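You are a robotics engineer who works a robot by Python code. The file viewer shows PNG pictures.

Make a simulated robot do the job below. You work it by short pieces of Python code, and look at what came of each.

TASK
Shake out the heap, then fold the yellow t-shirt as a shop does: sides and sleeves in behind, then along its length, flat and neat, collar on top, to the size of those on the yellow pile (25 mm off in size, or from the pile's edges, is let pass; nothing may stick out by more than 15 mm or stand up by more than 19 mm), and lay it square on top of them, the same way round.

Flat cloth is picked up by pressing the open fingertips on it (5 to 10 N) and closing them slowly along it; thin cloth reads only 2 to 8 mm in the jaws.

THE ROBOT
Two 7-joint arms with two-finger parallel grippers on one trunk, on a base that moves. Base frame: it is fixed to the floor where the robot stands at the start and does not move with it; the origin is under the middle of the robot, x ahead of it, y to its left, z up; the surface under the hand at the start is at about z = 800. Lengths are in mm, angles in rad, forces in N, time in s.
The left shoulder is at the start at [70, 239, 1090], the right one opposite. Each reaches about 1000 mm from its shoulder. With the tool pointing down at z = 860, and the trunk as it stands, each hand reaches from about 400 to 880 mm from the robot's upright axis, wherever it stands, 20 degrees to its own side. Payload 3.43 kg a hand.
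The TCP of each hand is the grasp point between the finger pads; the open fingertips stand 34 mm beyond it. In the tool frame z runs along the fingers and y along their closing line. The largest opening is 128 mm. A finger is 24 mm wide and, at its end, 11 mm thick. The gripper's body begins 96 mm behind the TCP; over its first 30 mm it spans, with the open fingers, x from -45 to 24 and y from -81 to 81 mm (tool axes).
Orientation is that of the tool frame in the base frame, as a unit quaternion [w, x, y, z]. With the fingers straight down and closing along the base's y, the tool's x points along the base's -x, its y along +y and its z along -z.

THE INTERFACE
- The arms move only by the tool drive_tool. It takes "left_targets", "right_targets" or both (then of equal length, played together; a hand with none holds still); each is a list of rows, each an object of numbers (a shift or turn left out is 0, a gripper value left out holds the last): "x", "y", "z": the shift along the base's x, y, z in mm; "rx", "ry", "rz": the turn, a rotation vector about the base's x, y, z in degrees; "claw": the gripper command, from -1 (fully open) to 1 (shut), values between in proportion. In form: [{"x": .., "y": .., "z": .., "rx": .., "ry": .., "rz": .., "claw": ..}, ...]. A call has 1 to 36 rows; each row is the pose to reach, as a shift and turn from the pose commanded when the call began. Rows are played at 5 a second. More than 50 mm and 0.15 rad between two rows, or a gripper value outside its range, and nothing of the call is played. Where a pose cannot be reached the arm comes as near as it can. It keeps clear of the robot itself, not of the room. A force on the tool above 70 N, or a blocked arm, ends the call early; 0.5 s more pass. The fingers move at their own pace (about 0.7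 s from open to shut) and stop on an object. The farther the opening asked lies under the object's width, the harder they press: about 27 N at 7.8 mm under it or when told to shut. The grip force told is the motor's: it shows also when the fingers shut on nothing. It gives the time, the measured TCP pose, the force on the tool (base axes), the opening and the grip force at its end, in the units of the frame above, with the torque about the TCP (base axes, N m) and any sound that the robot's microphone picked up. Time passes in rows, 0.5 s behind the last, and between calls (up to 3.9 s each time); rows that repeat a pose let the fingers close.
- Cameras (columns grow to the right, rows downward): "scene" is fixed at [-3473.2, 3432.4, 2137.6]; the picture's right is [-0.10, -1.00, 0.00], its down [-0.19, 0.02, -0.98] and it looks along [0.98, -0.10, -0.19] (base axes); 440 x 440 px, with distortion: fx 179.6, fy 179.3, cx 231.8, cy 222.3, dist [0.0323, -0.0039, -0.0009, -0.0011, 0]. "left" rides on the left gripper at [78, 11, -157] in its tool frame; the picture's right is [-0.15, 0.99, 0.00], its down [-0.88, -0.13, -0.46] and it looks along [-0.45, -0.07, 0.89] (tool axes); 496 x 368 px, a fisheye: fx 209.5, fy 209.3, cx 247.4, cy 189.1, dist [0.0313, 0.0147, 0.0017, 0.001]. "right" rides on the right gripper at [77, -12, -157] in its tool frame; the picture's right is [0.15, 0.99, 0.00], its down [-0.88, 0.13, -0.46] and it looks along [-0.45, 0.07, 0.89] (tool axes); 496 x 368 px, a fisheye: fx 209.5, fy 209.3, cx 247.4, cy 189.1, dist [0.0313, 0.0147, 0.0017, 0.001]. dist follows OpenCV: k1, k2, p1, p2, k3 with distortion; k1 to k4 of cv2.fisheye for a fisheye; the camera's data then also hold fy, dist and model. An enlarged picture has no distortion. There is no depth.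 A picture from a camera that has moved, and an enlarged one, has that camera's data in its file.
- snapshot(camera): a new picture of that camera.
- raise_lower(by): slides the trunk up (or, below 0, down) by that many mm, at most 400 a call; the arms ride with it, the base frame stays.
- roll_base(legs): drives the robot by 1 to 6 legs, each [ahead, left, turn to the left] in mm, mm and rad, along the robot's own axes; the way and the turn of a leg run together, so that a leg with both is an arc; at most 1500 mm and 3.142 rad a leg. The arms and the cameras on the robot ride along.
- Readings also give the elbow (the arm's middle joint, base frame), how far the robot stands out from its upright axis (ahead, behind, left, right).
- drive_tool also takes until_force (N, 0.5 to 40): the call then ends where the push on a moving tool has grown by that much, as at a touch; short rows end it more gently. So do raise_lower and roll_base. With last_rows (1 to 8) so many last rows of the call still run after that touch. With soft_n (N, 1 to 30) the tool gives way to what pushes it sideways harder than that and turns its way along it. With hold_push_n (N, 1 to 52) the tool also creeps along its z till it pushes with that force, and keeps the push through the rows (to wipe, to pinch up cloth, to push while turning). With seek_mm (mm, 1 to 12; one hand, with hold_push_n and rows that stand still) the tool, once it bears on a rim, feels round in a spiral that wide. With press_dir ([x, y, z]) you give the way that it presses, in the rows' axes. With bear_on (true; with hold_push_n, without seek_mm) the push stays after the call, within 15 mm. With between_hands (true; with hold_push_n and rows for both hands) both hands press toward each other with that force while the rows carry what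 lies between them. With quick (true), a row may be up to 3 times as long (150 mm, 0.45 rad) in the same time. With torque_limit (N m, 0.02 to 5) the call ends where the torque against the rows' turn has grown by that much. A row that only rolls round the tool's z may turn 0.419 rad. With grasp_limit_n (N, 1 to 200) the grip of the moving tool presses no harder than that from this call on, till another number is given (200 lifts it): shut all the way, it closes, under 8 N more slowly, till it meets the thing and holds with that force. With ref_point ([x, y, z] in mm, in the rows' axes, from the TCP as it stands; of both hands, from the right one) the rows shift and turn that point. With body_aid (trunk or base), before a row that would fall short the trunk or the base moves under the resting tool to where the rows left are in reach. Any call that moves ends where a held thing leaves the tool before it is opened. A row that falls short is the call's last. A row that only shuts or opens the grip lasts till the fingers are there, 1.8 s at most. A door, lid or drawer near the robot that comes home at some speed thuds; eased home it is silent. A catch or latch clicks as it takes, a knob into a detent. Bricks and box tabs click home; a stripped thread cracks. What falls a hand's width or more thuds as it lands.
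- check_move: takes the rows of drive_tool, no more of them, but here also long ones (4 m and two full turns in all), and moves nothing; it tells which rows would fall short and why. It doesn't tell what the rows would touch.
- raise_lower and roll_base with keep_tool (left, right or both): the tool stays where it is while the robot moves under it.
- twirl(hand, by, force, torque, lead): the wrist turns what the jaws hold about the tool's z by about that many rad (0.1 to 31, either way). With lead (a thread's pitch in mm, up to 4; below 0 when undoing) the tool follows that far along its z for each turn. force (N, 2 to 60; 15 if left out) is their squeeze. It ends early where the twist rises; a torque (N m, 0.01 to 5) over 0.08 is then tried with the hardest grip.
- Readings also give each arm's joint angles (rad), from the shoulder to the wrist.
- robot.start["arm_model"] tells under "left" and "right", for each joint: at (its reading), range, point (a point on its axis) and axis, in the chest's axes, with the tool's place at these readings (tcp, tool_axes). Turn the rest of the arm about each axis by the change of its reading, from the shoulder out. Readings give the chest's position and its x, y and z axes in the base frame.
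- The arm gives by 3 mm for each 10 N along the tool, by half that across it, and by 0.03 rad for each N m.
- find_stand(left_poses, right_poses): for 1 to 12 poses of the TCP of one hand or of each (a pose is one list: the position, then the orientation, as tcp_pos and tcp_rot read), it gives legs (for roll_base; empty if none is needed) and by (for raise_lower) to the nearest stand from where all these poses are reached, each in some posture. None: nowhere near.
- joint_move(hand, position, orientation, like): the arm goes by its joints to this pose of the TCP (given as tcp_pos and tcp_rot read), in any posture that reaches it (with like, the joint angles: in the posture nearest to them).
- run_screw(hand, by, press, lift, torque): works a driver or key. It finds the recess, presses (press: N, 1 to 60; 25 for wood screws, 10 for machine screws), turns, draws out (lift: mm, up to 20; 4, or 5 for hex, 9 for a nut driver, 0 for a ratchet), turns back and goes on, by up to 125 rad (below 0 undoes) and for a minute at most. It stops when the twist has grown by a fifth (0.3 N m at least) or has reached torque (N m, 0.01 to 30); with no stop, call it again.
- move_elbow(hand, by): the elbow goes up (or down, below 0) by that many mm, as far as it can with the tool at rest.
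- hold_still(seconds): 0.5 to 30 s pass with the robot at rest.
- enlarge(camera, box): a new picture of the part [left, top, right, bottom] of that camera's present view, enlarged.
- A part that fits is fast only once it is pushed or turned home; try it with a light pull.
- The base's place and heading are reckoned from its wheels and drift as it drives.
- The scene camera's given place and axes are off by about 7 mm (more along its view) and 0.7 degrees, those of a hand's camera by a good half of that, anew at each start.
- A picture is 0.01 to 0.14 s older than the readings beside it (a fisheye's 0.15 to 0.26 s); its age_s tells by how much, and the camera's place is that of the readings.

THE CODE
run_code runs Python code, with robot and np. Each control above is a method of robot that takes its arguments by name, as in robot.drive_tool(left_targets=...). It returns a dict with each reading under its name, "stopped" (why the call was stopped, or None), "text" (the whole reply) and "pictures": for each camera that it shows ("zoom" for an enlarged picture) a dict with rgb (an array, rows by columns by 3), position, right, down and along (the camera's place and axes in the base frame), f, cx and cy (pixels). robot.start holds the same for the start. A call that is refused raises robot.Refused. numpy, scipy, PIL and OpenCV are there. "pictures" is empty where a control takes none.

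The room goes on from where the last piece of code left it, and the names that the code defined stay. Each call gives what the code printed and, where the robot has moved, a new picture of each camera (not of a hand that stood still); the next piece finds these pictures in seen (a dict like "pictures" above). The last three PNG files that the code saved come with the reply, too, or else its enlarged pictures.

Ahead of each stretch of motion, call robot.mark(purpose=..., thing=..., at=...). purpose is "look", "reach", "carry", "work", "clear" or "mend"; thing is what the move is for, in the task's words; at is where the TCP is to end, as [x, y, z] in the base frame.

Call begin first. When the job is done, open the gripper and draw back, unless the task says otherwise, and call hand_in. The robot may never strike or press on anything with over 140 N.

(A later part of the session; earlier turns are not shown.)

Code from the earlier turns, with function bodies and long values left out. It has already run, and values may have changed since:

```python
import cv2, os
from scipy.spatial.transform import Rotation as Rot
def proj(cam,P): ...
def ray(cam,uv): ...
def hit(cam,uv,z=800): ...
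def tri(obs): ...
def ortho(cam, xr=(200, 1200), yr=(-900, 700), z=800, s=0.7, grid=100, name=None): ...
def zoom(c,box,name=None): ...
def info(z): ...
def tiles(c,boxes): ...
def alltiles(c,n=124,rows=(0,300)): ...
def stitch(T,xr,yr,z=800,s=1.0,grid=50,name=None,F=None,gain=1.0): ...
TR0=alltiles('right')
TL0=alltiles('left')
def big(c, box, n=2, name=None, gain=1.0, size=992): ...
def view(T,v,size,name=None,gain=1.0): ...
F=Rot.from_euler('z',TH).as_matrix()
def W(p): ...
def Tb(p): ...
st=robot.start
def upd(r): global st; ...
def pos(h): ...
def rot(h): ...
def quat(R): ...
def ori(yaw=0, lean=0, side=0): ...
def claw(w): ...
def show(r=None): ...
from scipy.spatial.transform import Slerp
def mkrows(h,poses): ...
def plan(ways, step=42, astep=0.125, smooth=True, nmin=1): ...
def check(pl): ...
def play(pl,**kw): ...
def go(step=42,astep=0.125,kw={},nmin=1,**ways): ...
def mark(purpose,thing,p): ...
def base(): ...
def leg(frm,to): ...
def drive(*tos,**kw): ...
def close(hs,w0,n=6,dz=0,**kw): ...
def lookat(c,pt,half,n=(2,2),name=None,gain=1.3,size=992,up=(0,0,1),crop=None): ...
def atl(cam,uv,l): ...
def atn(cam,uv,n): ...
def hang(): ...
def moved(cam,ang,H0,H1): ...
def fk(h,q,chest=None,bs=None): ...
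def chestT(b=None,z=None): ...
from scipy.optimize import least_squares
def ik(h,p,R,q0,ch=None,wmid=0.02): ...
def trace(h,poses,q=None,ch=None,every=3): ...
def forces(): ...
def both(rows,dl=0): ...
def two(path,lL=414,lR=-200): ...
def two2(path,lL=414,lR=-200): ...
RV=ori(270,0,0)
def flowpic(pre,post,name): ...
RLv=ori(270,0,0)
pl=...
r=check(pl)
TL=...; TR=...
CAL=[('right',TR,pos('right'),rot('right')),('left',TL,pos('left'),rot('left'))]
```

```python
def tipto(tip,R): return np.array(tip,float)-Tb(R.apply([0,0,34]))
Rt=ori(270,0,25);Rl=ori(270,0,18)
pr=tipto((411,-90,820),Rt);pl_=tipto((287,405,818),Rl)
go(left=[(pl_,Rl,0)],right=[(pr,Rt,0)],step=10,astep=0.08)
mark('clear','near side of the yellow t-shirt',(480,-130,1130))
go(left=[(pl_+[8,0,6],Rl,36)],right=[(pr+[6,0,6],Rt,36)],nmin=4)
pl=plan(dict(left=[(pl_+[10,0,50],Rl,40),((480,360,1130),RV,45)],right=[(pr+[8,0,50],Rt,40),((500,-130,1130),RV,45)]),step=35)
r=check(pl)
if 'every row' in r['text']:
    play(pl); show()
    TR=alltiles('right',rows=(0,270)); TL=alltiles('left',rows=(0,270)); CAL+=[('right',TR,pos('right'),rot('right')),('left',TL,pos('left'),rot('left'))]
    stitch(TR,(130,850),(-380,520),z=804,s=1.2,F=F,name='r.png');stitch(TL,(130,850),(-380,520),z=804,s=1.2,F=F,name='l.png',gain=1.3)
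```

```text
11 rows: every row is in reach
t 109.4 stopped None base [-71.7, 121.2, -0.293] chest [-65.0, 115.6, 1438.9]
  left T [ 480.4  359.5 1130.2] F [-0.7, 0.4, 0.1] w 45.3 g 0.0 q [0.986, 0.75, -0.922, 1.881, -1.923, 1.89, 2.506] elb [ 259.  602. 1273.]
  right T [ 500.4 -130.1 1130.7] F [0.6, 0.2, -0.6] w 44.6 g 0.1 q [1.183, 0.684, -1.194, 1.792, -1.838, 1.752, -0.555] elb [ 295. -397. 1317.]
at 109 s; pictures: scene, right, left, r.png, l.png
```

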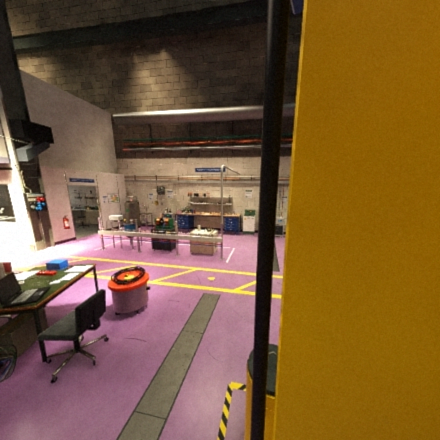

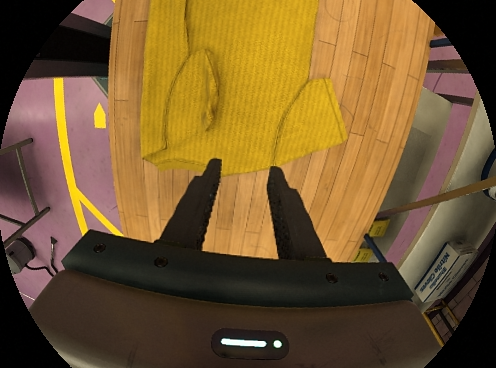

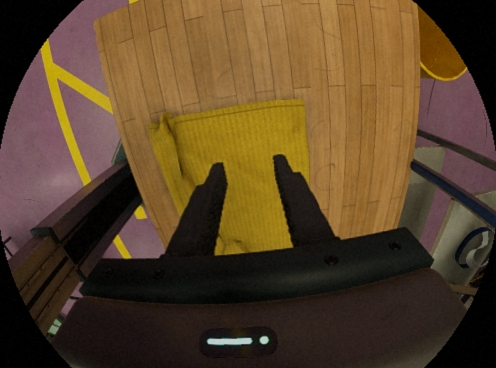

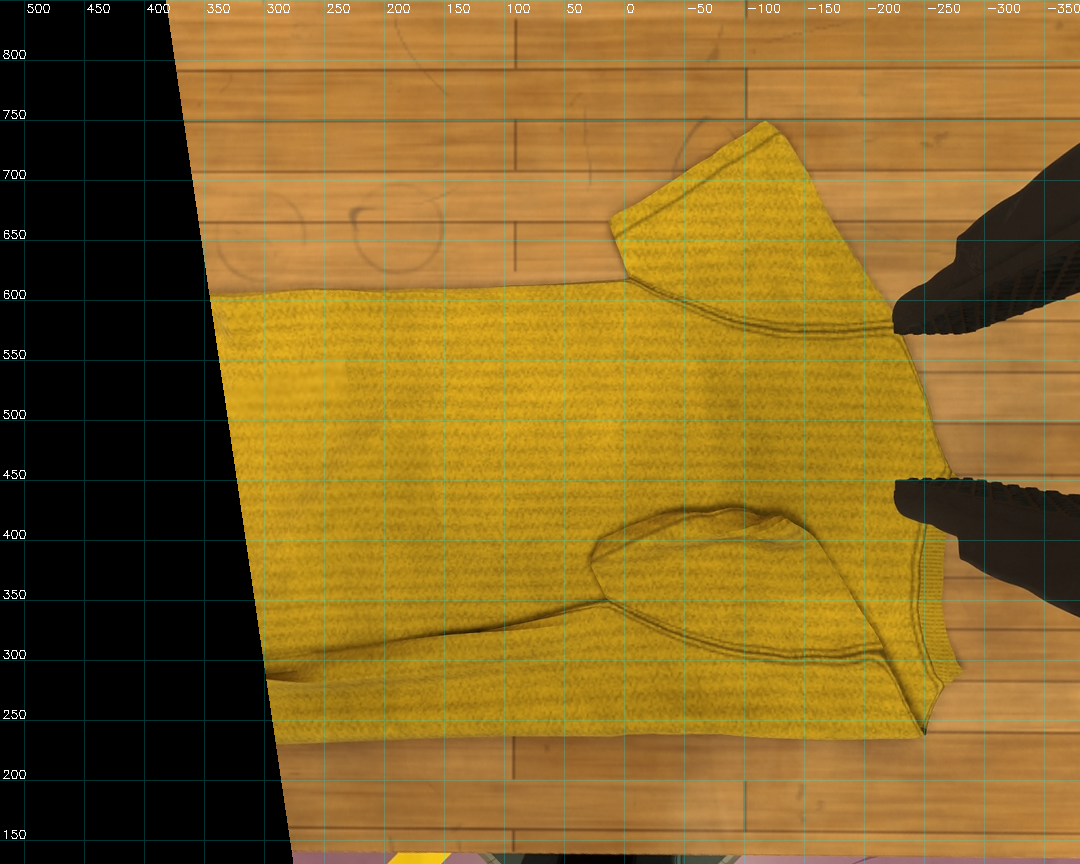

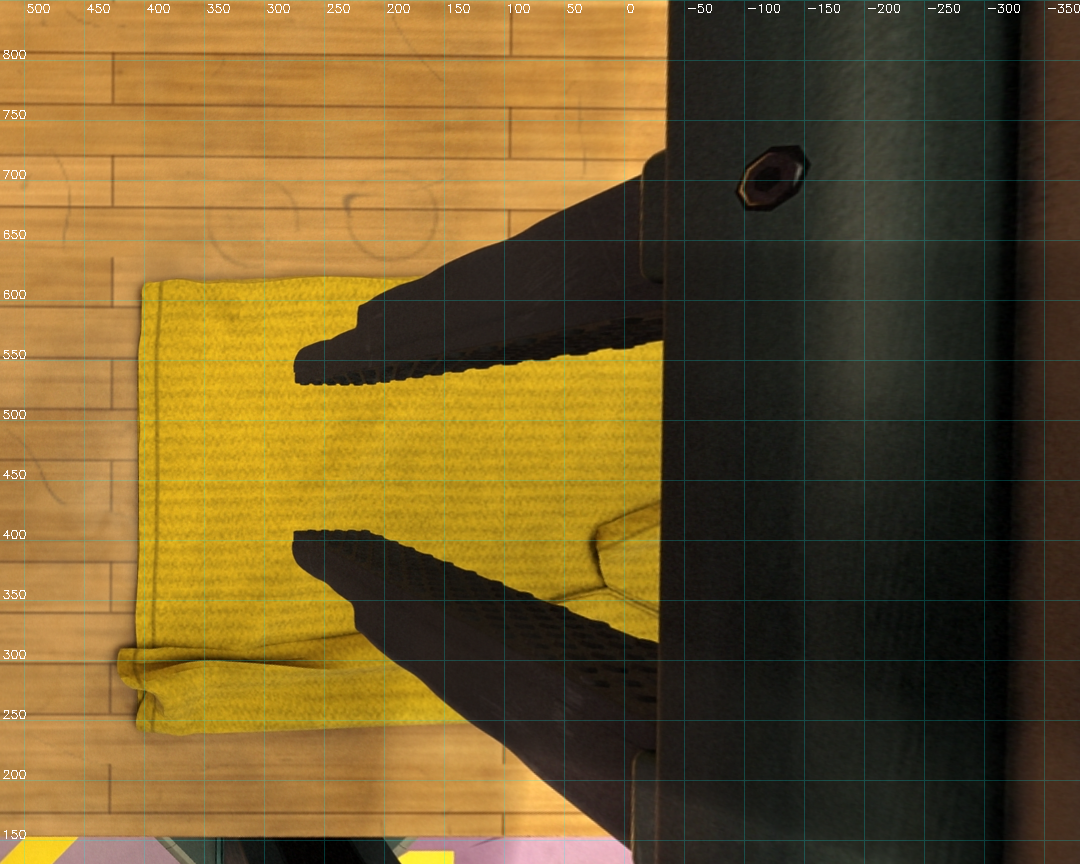

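```python
c1=lookat('left',(285,340,805),(110,110),(2,2),'z1.png',1.5,up=(1,0,0))
c2=lookat('right',(400,-60,805),(110,110),(2,2),'z2.png',1.2,up=(1,0,0))
c3=lookat('right',(300,200,805),(150,150),(2,2),'z3.png',1.2,up=(1,0,0))
```

```text
at 109 s; pictures: z1.png, z2.png, z3.png
```

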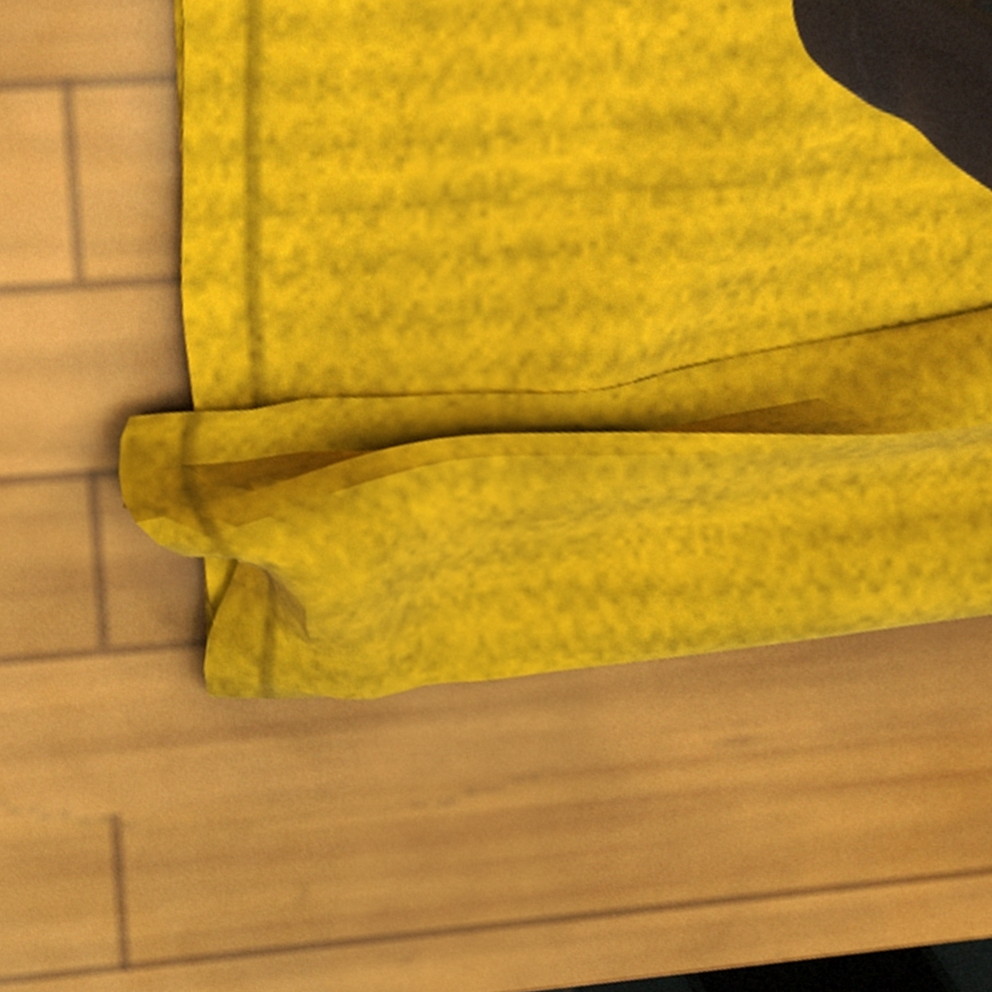

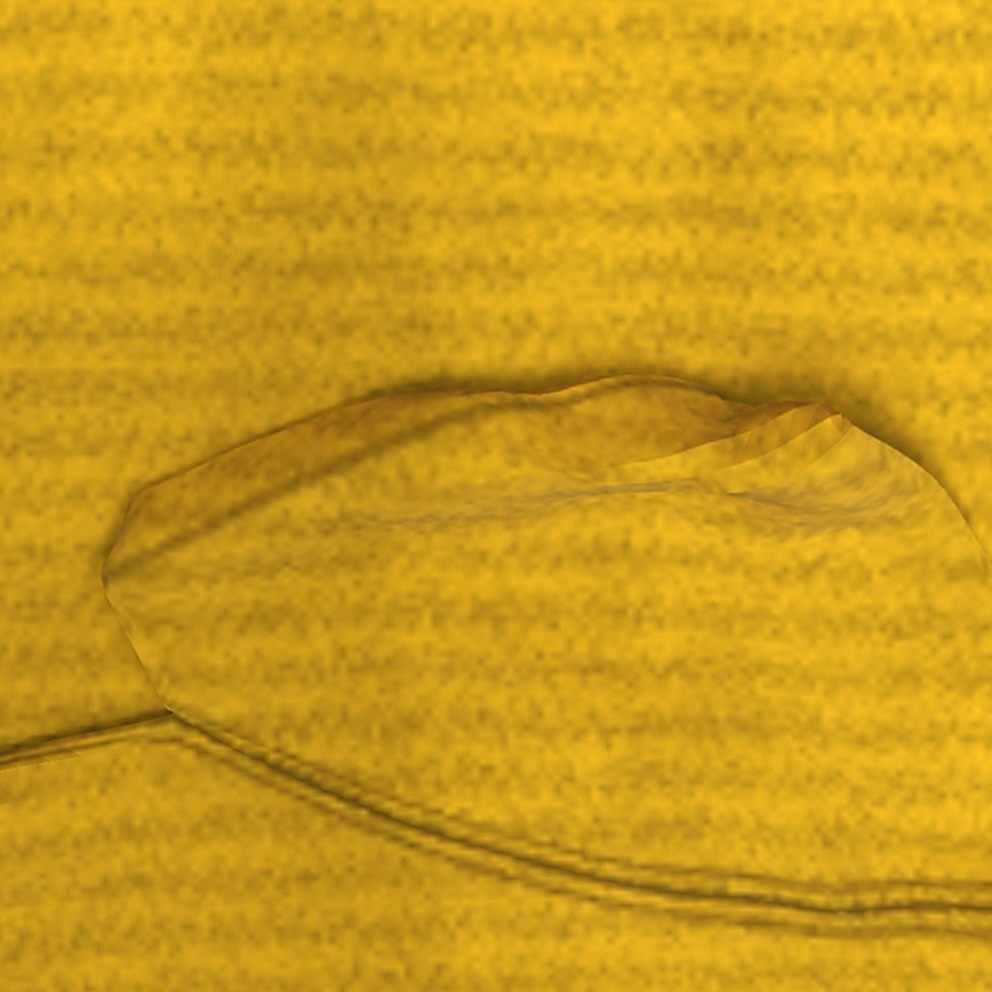

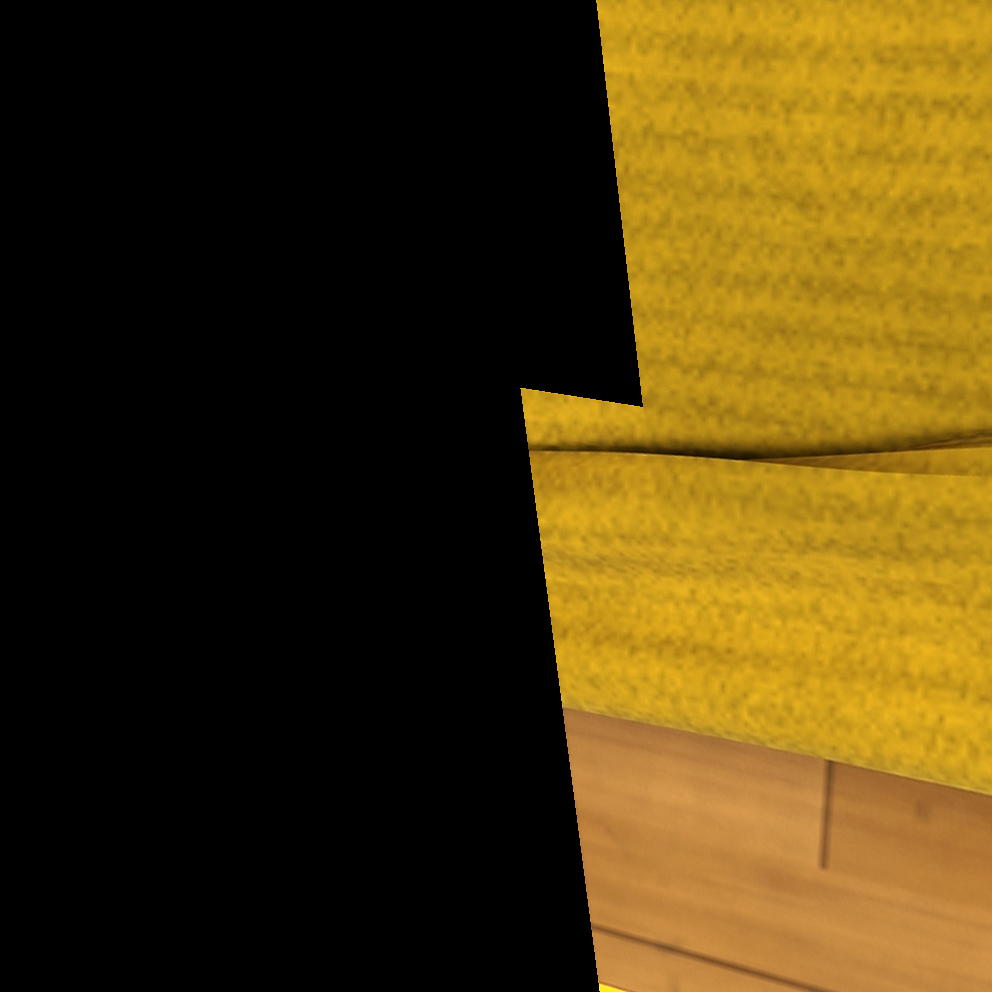

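```python
fR=big('right',[205,140,295,190],1,'z1.png',1.5); fL=big('left',[205,135,295,185],1,'z2.png',2.2)
VIEWS=[(h,T,p,R,1) for h,T,p,R in CAL]
def rq(q): return Rot.from_quat([q[1],q[2],q[3],q[0]])
VIEWS+=[('right',TR0,np.array(robot.start['right_tcp_pos']),rq(robot.start['right_tcp_rot']),0),('left',TL0,np.array(robot.start['left_tcp_pos']),rq(robot.start['left_tcp_rot']),0)]
XR,YR,SC=(150,930),(-560,700),1.2
def prep(T):
    im=stitch(T,XR,YR,z=800,s=SC,grid=0,F=F).astype(np.float32)
    r,g,b=im[...,0]+1,im[...,1],im[...,2]
    m=((b/r>0.22)&(b/r<0.6)&(g/r>0.55)&(g/r<0.78)&(r>70)).astype(np.uint8)
    m=cv2.erode(cv2.morphologyEx(m,cv2.MORPH_CLOSE,np.ones((7,7))),np.ones((61,61)))
    gr=np.log(im.mean(2)+5); hp=cv2.GaussianBlur(gr,(0,0),1.2)-cv2.GaussianBlur(gr,(0,0),6)
    return hp.astype(np.float32),m
PP=[prep(v[1]) for v in VIEWS]
def px2T(x,y): return np.array([XR[1]-(y+.5)/SC,YR[1]-(x+.5)/SC,800.])
M=[]
for i in range(len(VIEWS)):
    for j in range(i+1,len(VIEWS)):
        m=PP[i][1]&PP[j][1]; m[:50]=0;m[-50:]=0;m[:,:50]=0;m[:,-50:]=0
        if m.sum()<1000: continue
        c=cv2.goodFeaturesToTrack(PP[i][0],40,0.1,30,mask=m,blockSize=9); k=0
        for x,y in ([] if c is None else c[:,0].astype(int)):
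            mm=cv2.matchTemplate(PP[j][0][y-48:y+49,x-48:x+49],PP[i][0][y-24:y+25,x-24:x+25],cv2.TM_CCOEFF_NORMED); _,mx,_,lc=cv2.minMaxLoc(mm)
            m2=mm.copy(); m2[max(0,lc[1]-5):lc[1]+6,max(0,lc[0]-5):lc[0]+6]=0
            if mx>0.75 and mx-m2.max()>0.08: M.append((i,j,px2T(x,y),px2T(x+lc[0]-24,y+lc[1]-24))); k+=1
        print(i,j,k,end='; ')
print(len(M))
```

```text
0 2 3; 0 3 0; 0 4 3; 0 5 2; 1 2 3; 1 3 10; 1 4 7; 1 5 6; 2 3 7; 2 4 13; 2 5 8; 3 4 18; 3 5 26; 4 5 40; 146
at 109 s; pictures: z1.png, z2.png
```

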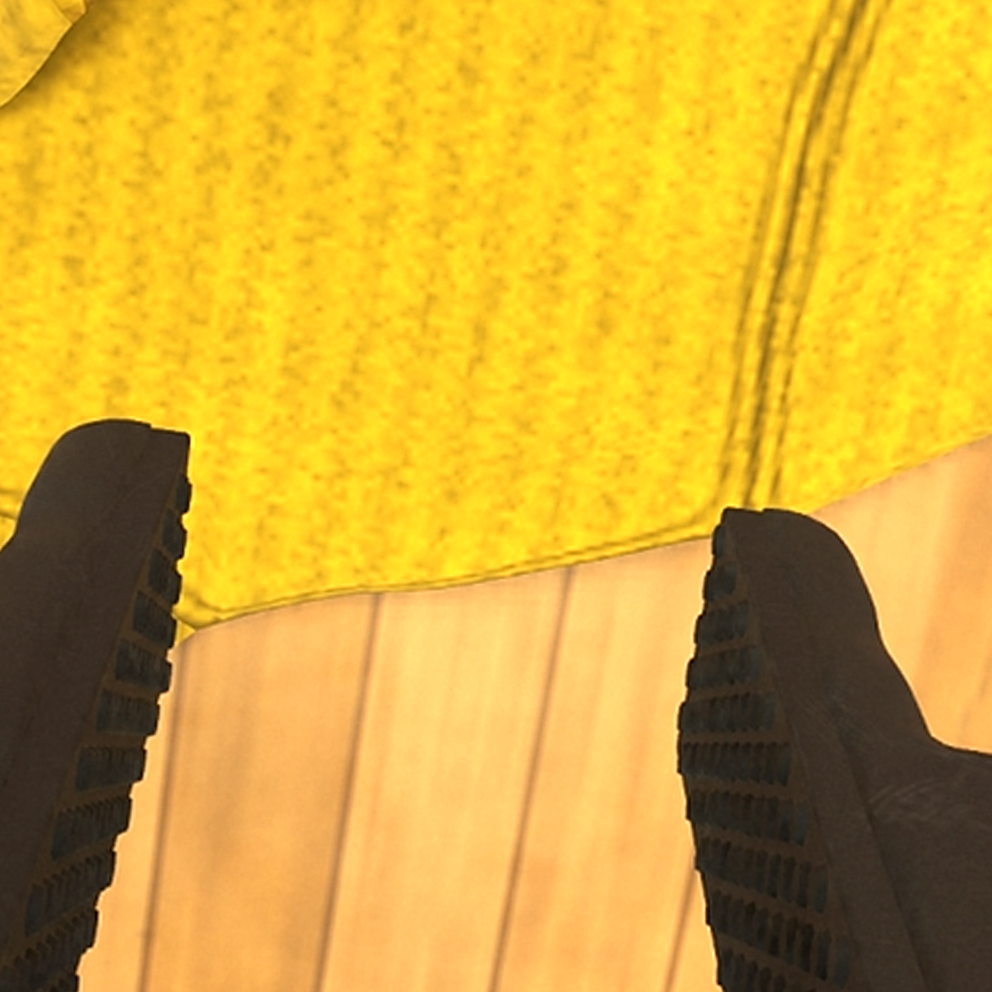

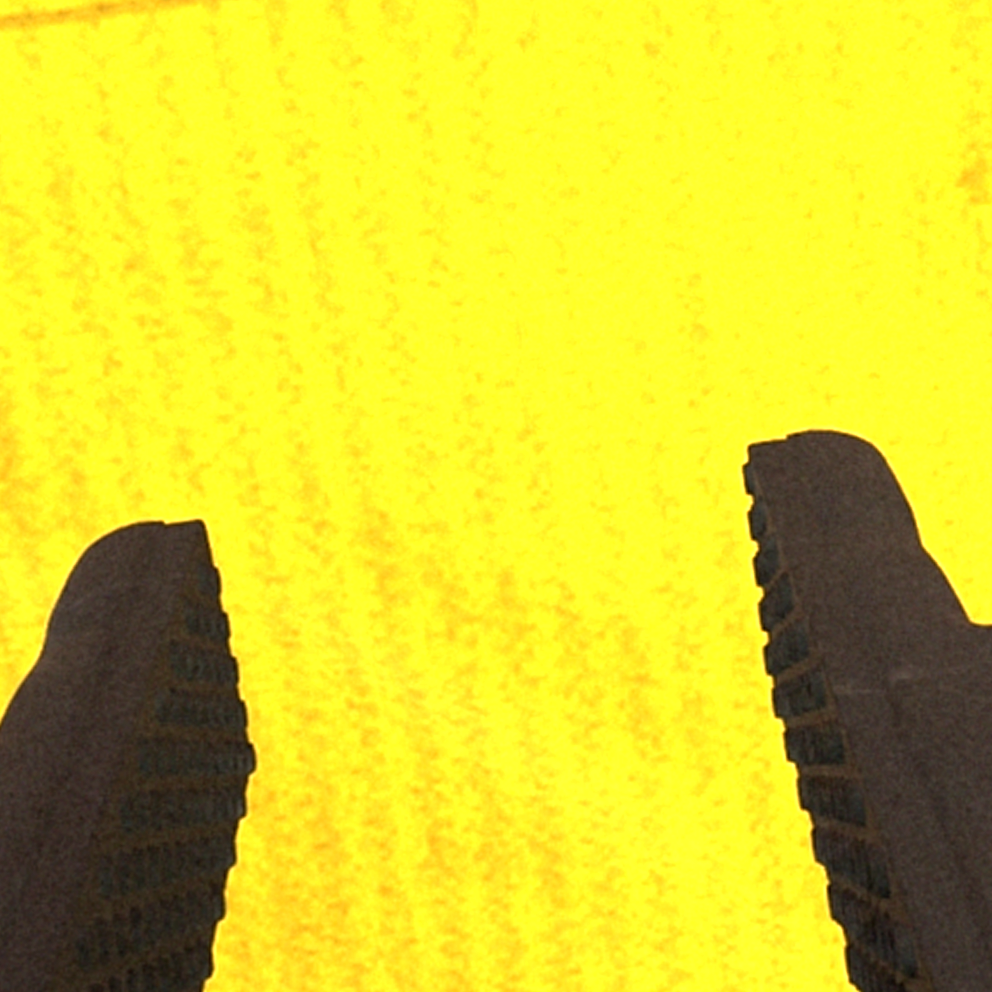

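```python
FT={'right':(fR,[(189,434),(724,508)],st['right_width']),'left':(fL,[(203,520),(750,445)],st['left_width'])}
def corr(x,h): k=0 if h=='left' else 6; return x[k:k+3],x[k+3:k+6]
def res(x,split=False):
    out=[];Cs=[]
    for h,T,p,R,ep in VIEWS:
        dr,dt=corr(x,h); Cs.append((T[0]['position'],(R*Rot.from_rotvec(dr)*R.inv()).as_matrix(),T[0]['position']+R.apply(dt),ep))
    Rz=Rot.from_euler('z',x[14]).as_matrix()
    def hp(i,P):
        c0,Rm,c1,ep=Cs[i]; d=Rm@(W(P)-c0); q=c1+d*(800-c1[2])/d[2]
        return (q if ep else Rz@q+[x[12],x[13],0])[:2]
    for i,j,P,Q in M: out+=list((hp(i,P)-hp(j,Q))/1.5)
    o2=[]
    for h,(v,uvs,w) in FT.items():
        dr,dt=corr(x,h);R=rot(h);c=R.inv().apply(v['position']-pos(h))+dt;q=[]
        for uv in uvs:
            d=Rot.from_rotvec(dr).apply(R.inv().apply(ray(v,uv)));q.append(c+d*(33.5-c[2])/d[2])
        o2+=[(q[0][1]+q[1][1])/2/0.15,(q[0][0]-q[1][0])/0.15,((q[0][0]+q[1][0])/2-x[15])/0.2,(q[1][1]-q[0][1]-w-x[16])/0.3]
    pr=list(x[0:3]/0.007)+list(x[3:6]/3.5)+list(x[6:9]/0.007)+list(x[9:12]/3.5)+[x[12]/5,x[13]/5,x[14]/0.01,(x[15]-11.5)/0.7,(x[16]-1)/1]
    return (np.array(out),np.array(o2),np.array(pr)) if split else np.array(out+o2+pr)
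x0=np.zeros(17);x0[15]=11.5
a,b,c=res(x0,True);print(np.median(abs(a))*1.5,b.round(1))
s=least_squares(res,x0,loss='soft_l1',x_scale=[.01]*3+[3]*3+[.01]*3+[3]*3+[3,3,.01,1,1]);XC=s.x
a,b,c=res(XC,True);print(np.median(abs(a))*1.5,np.percentile(abs(a),90)*1.5,b.round(1),XC.round(4))
def fixcam(cam,h,R=None):
    R=R or rot(h);dr,dt=corr(XC,h);Rm=(R*Rot.from_rotvec(dr)*R.inv()).as_matrix();c=dict(cam)
    c['position']=cam['position']+R.apply(dt)
    for k in('right','down','along'):c[k]=Rm@cam[k]
    return c
def tiles(c,boxes): return [fixcam(robot.enlarge(camera=c,box=[int(v) for v in b])['pictures']['zoom'],c) for b in boxes]
def snap(c): return fixcam(robot.snapshot(camera=c)['pictures'][c],c)
def cover(c,xr,yr,z=804,n=100):
    # enlarged tiles that cover a table patch
    cam=robot.snapshot(camera=c)['pictures'][c]
    G=np.array([W((x,y,z)) for x in np.linspace(*xr,25) for y in np.linspace(*yr,25)]);uv=proj(cam,G)
    uv=uv[(uv[:,0]>0)&(uv[:,0]<496)&(uv[:,1]>0)&(uv[:,1]<275)];lo=uv.min(0)-4;hi=uv.max(0)+4;bs=[]
    nx,ny=np.ceil((hi-lo)/(n-10)).astype(int)
    for i in range(nx):
        for j in range(ny):
            a=lo+(hi-lo)*[i/nx,j/ny]-5;b=lo+(hi-lo)*[(i+1)/nx,(j+1)/ny]+5
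            if ((uv>a-3)&(uv<b+3)).all(1).any(): bs.append([*np.clip(a,0,[496,368]),*np.clip(b,0,[496,368])])
    return tiles(c,bs)
def top(c,xr,yr,z=804,s=None,name=None,grid=50,gain=None,n=100):
    T=cover(c,xr,yr,z,n); s=s or min(1000/(yr[1]-yr[0]),1000/(xr[1]-xr[0]))
    stitch(T,xr,yr,z,s,grid,name or c[0]+'.png',F,gain or (1.3 if c=='left' else 1.1)); return T
def lookat(c,pt,half,n=(2,2),name=None,gain=1.3,size=992,up=(0,0,1)):
    cam=snap(c)
    al=W(pt)-cam['position']; D=np.linalg.norm(al); al/=D
    ri=np.cross(al,W(up)); ri/=np.linalg.norm(ri); dn=np.cross(al,ri)
    hw,hh=half; T=[]
    for i in range(n[0]):
        for j in range(n[1]):
            a=np.linspace(-hw+2*hw*i/n[0],-hw+2*hw*(i+1)/n[0],4); b=np.linspace(-hh+2*hh*j/n[1],-hh+2*hh*(j+1)/n[1],4)
            uv=proj(cam,np.array([W(pt)+x*ri+y*dn for x in a for y in b])); uv=uv[uv[:,0]>-900]
            if not len(uv): continue
            lo=np.clip(uv.min(0)-4,0,[496,368]);hi=np.clip(uv.max(0)+4,0,[496,368])
            if (hi-lo).min()>10: T+=tiles(c,[[*lo,*hi]])
    T.append(cam)
    v=view(T,dict(position=cam['position'],right=ri,down=dn,along=al,f=size/2*D/max(half),cx=size/2,cy=size/2),size,name,gain); v['T']=T
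    return v
TRc=[fixcam(t,'right') for t in TR];TLc=[fixcam(t,'left') for t in TL]
a=stitch(TRc,(130,850),(-380,520),z=803,s=1.2,F=F,name='r.png');b=stitch(TLc,(130,850),(-380,520),z=803,s=1.2,F=F,name='l.png',gain=1.3)
```

```text
7.598433382070907 [-15.   -0.5  -9.1  11.8  16.4   1.   11.4  10.9]
0.5389479482269479 1.3241920328397303 [ 0.3  1.2  0.2  0.  -0.4  0.9 -0.1  0.2] [ 8.30000e-03 -7.80000e-03  2.80000e-03 -2.74150e+00 -1.06750e+00
  6.47190e+00  2.30000e-03  9.70000e-03  6.30000e-03 -2.27180e+00
  3.48960e+00  6.49100e+00 -3.77500e-01 -1.14740e+00 -3.50000e-03
  1.16677e+01  1.73640e+00]
at 109 s; pictures: r.png, l.png
```

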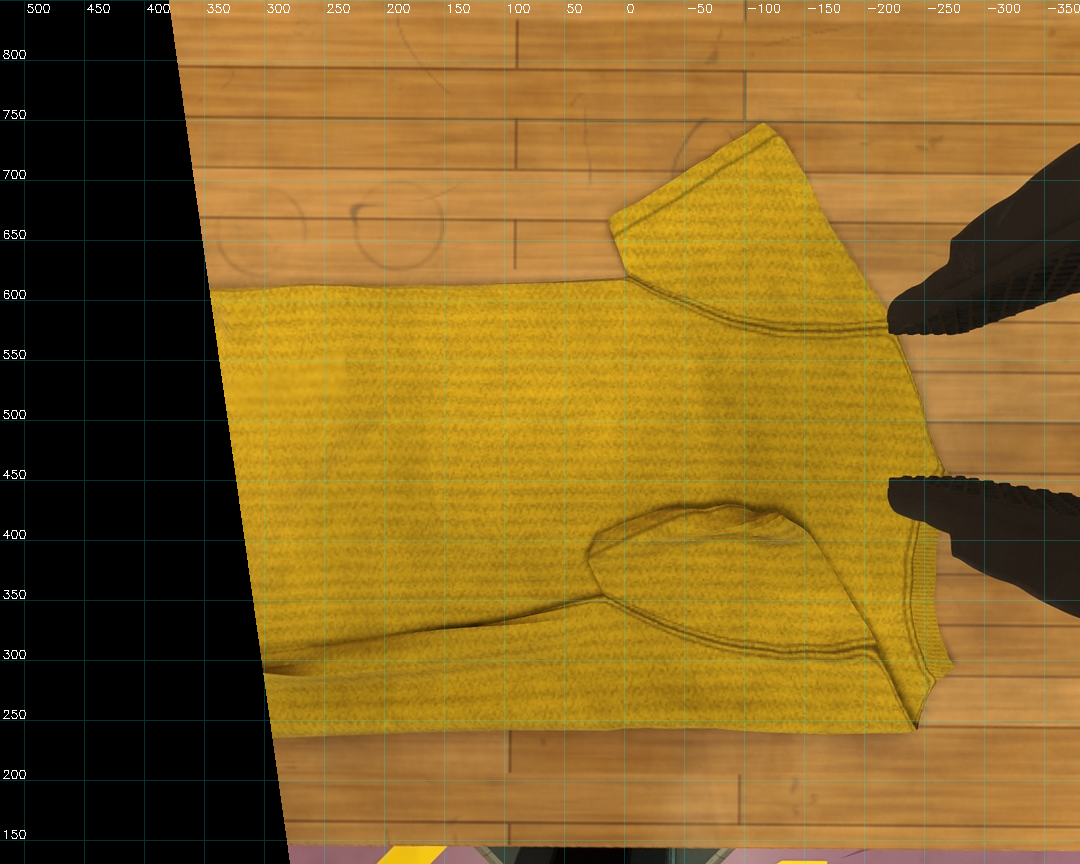

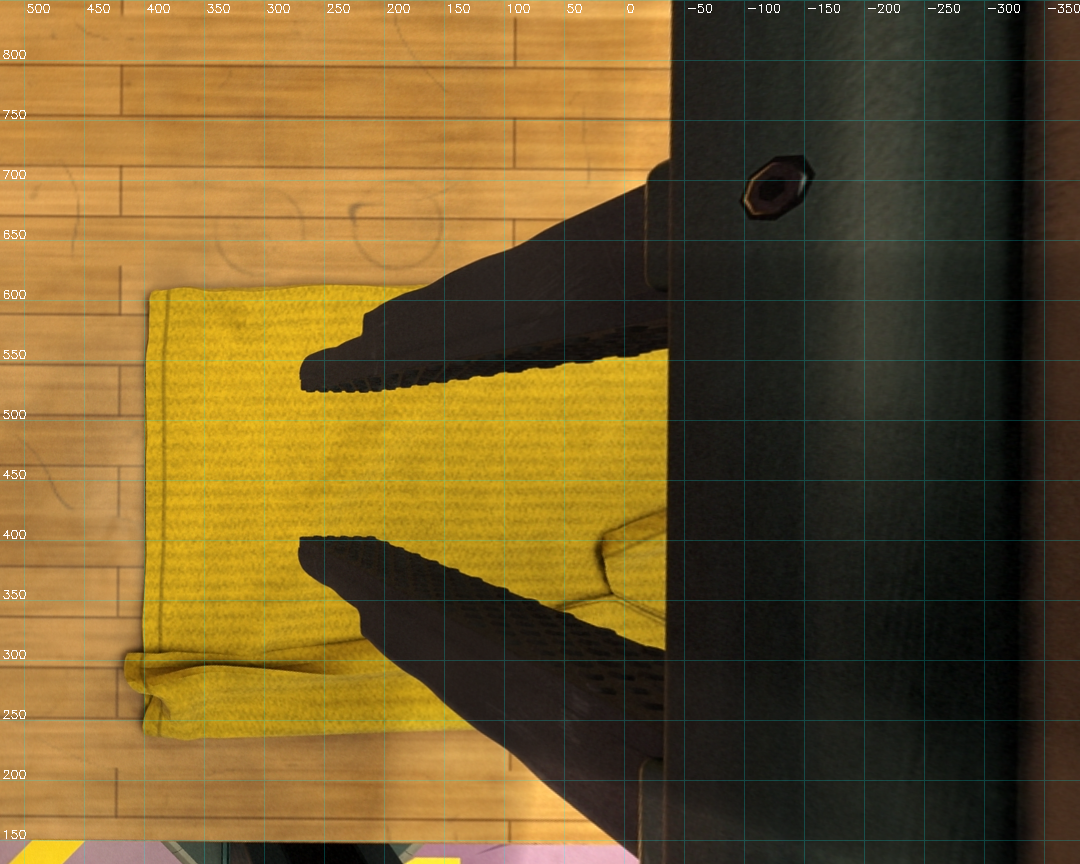

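```python
mark('mend','smooth the near flap and sleeve of the yellow t-shirt',(322,385,845))
pl=plan(dict(left=[((335,383,900),RV,0),((324,385,848),RV,0)],right=[((370,-100,900),RV,0),((362,-98,852),RV,0)]),step=35)
r=check(pl); play(pl); show()
T1=top('left',(210,400),(270,460),z=805,grid=10); T2=top('right',(300,520),(-190,60),z=805,grid=10)
```

```text
11 rows: every row is in reach
t 112.2 stopped None base [-71.6, 121.2, -0.293] chest [-66.4, 116.5, 1438.4]
  left T [323.6 385.6 847.9] F [0.3, -0.3, 0.4] w 0.0 g 21.0 q [0.468, 0.876, -1.134, 1.913, -2.346, 1.354, 2.55] elb [ 120.  640. 1180.]
  right T [362.3 -97.6 851.6] F [0.5, -0.1, 0.4] w 0.0 g 21.0 q [0.73, 0.663, -1.41, 1.817, -2.304, 1.377, -0.408] elb [ 208. -387. 1176.]
at 112 s; pictures: scene, right, left, l.png, r.png
```

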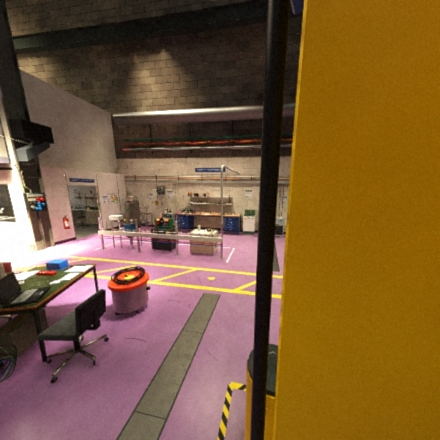

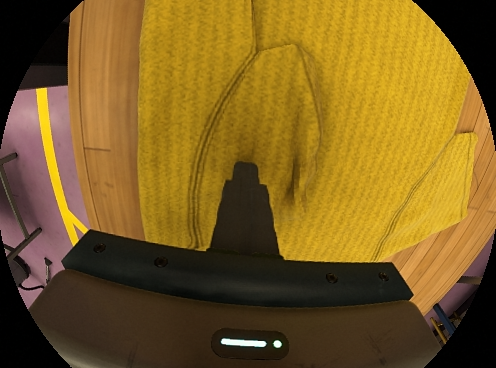

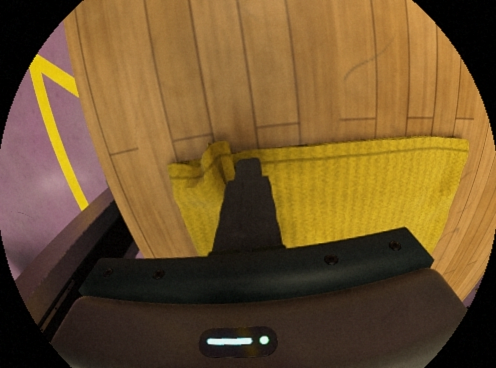

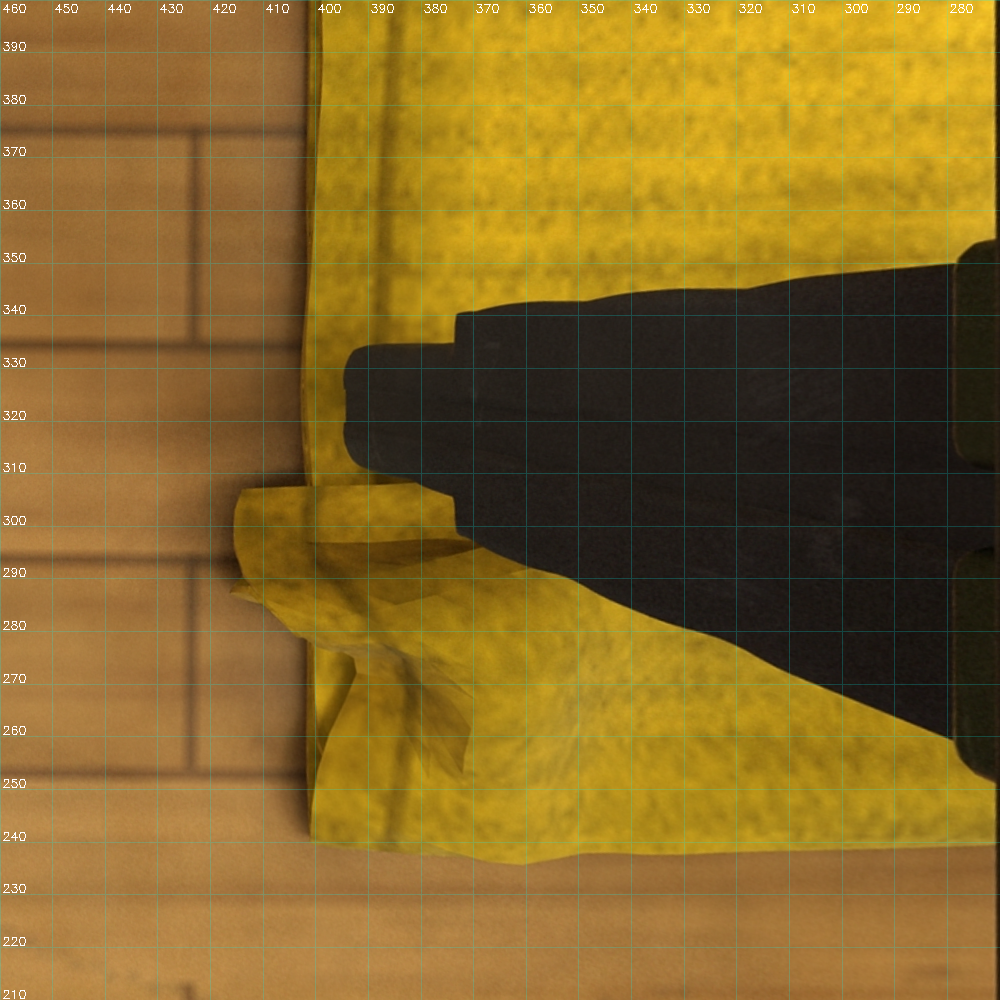

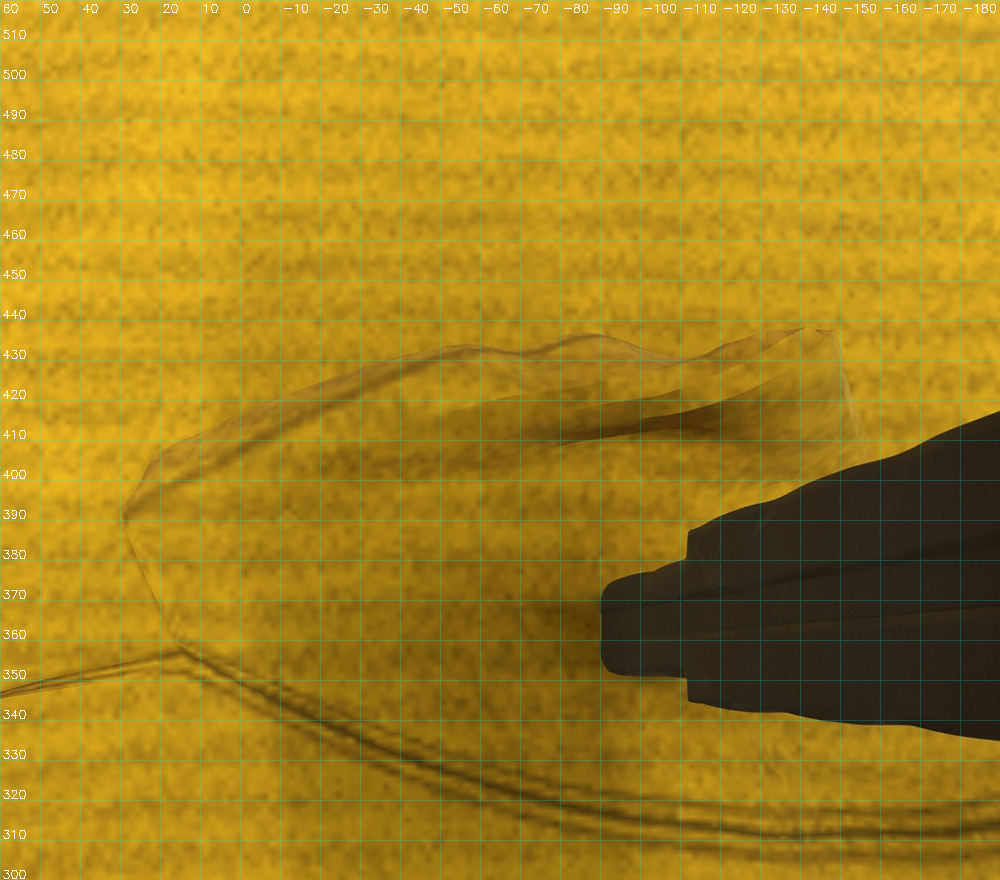

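```python
go(left=[((310,386,845),RV,0),((299,386,843),RV,0)],step=8)
go(left=[((299,386,832),RV,0)],step=3,kw=dict(until_force=3)); show()
zl=Tb(pos('left'))[2]
pl=plan(dict(left=[((305,386,zl+0.3),RV,0),((322,384,zl+0.3),RV,0),((338,381,zl+0.3),RV,0)],right=[((390,-98,844),RV,0),((430,-98,843.5),RV,0),((472,-98,843.5),RV,0)]),step=12)
play(pl); show()
T1=top('left',(210,420),(250,460),z=805,grid=10); T2=top('right',(220,520),(-200,100),z=805,grid=10)
```

```text
STOPPED stopped in row 5 (left hand): the force on the tool changed by as much as was asked; the commanded pose now lies on the row's line, as far along as the tool got
t 115.9 stopped stopped in row 5 (left hand): the force on the tool changed by as much as was asked; the commanded pose now lies on the row's line, as far along as the tool got base [-71.6, 121.2, -0.293] chest [-66.4, 116.5, 1438.3]
  left T [299.  386.  838.7] F [-0.7, 0.1, 2.4] w 0.0 g 21.4 q [0.417, 0.892, -1.14, 1.95, -2.391, 1.335, 2.574] elb [ 104.  645. 1177.]
  right T [362.4 -97.6 851.5] F [0.2, 0.0, 0.5] w 0.0 g 22.0 q [0.73, 0.663, -1.41, 1.815, -2.304, 1.377, -0.408] elb [ 208. -387. 1176.]
t 118.6 stopped None base [-71.6, 121.2, -0.293] chest [-65.9, 116.5, 1438.4]
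  left T [337.8 381.  838.6] F [-0.4, 0.2, 0.4] w 0.0 g 21.8 q [0.471, 0.841, -1.122, 1.861, -2.351, 1.351, 2.515] elb [ 125.  629. 1171.]
  right T [471.7 -98.1 843.8] F [-0.1, 0.2, -0.4] w 0.0 g 21.2 q [0.836, 0.534, -1.374, 1.459, -2.182, 1.314, -0.639] elb [ 256. -340. 1185.]
at 119 s; pictures: scene, right, left, l.png, r.png
```

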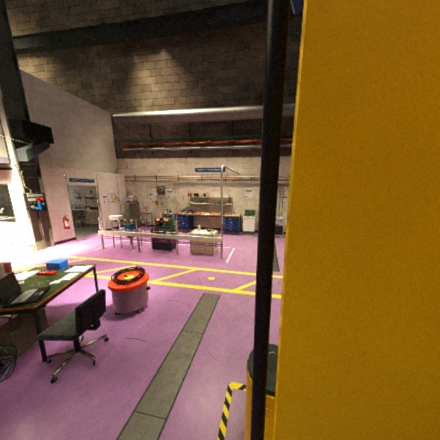

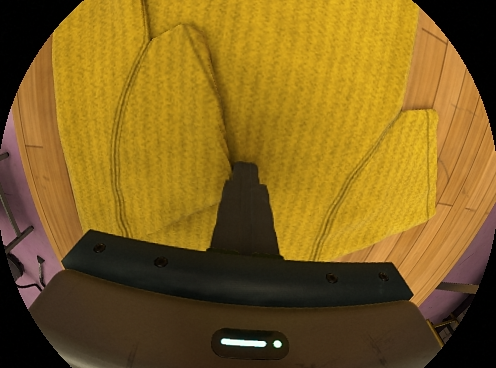

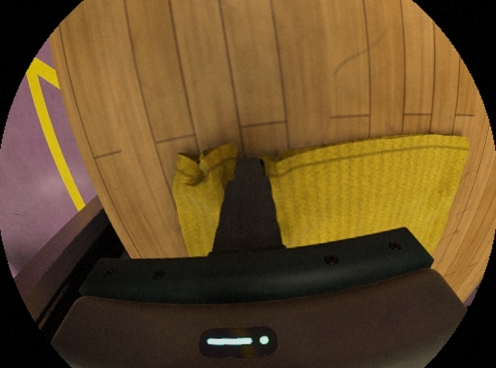

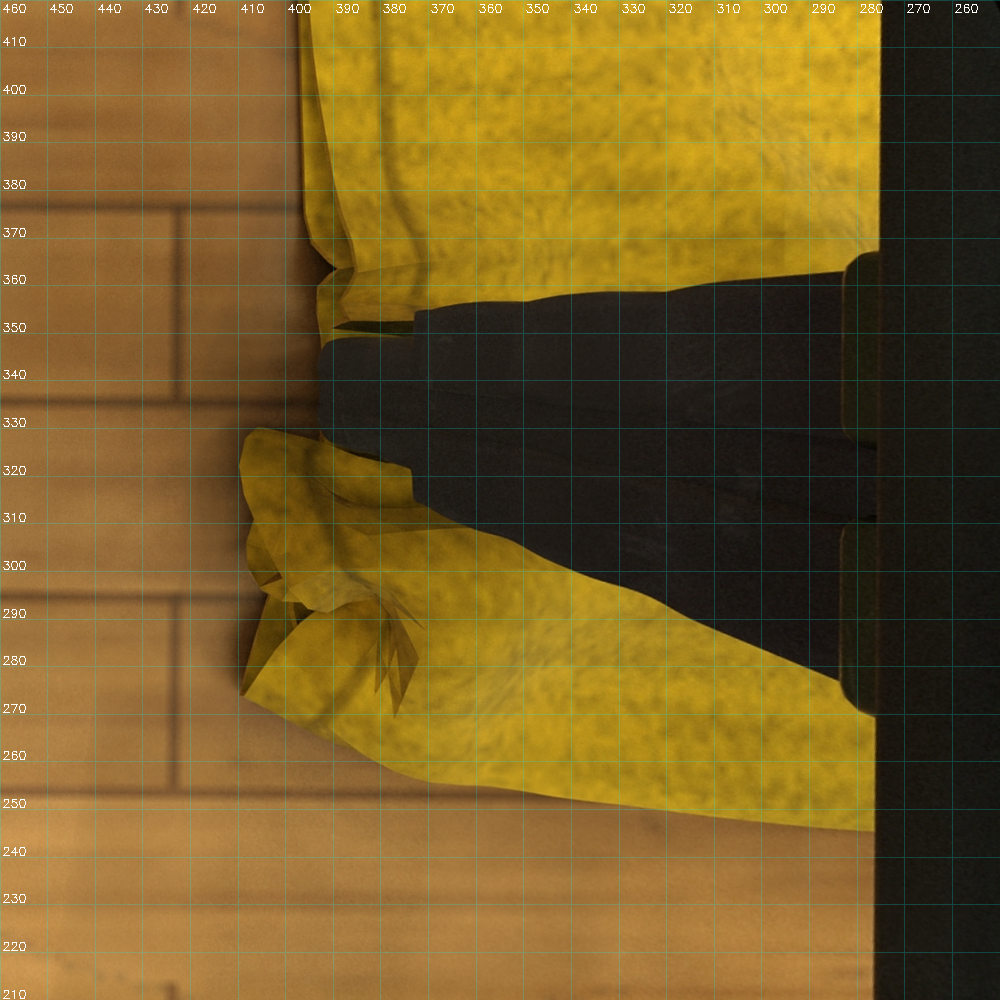

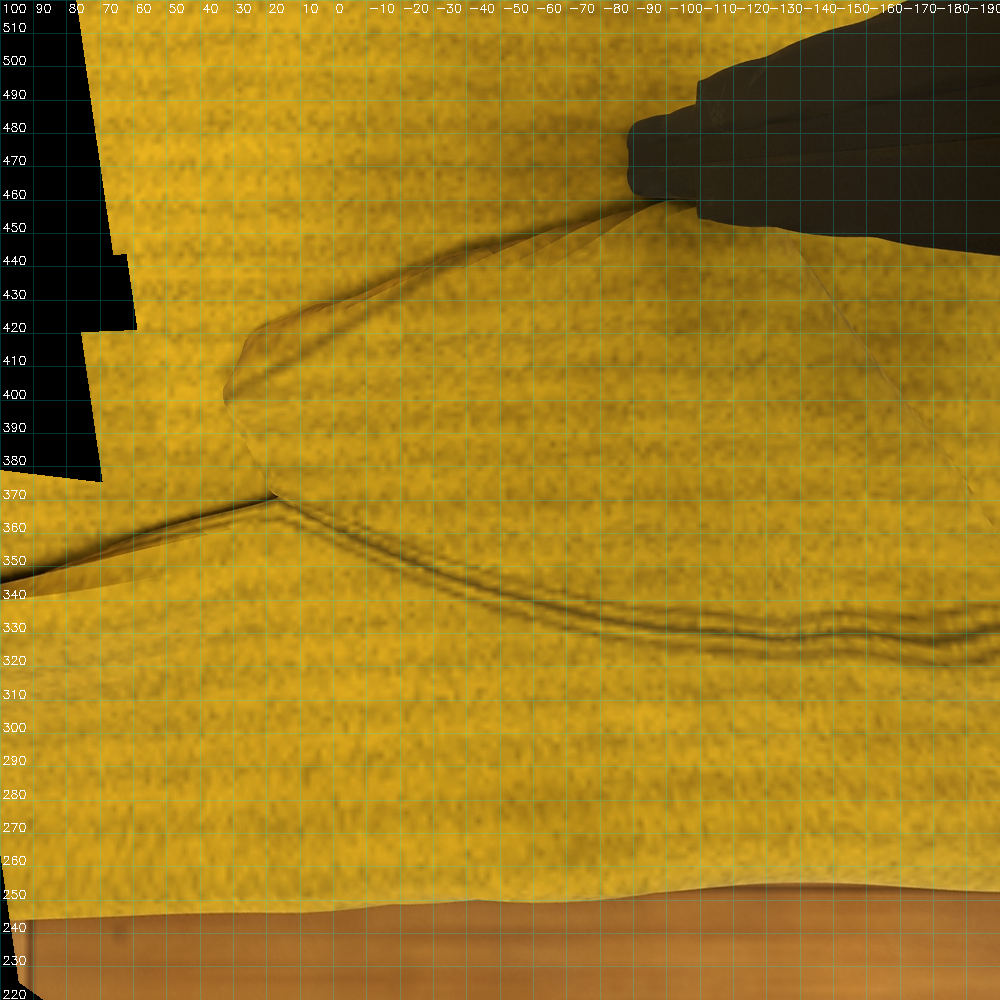

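```python
RX=ori(360,0,0)
S2=Slerp([0,1],Rot.concatenate([RV,RX]))
pl=plan(dict(left=[((337,381,837.6),RV,0),((318,384,837.6),RV,0),((302,386,837.6),RV,0),((302,386,880),RV,0)],right=[((474,-98,856),RV,0),((470,-98,880),S2(0.2),0),((450,-95,900),S2(0.55),30),((425,-90,900),RX,40)]),step=12)
r=check(pl); play(pl); show()
T1=top('left',(210,420),(250,460),z=805,grid=10); T2=top('right',(220,520),(-260,100),z=805,grid=10)
```

```text
15 rows: every row is in reach
t 122.3 stopped None base [-71.6, 121.2, -0.293] chest [-65.9, 116.5, 1438.5]
  left T [302.5 385.7 879.6] F [-0.2, -0.1, 0.2] w 0.0 g 21.5 q [0.454, 0.927, -1.115, 2.042, -2.344, 1.408, 2.601] elb [ 109.  656. 1193.]
  right T [425.9 -89.8 899.9] F [0.3, 0.1, -0.1] w 40.0 g 0.0 q [1.033, 0.628, -1.641, 1.735, -2.082, 1.281, -1.948] elb [ 279. -375. 1250.]
at 122 s; pictures: scene, right, left, l.png, r.png
```

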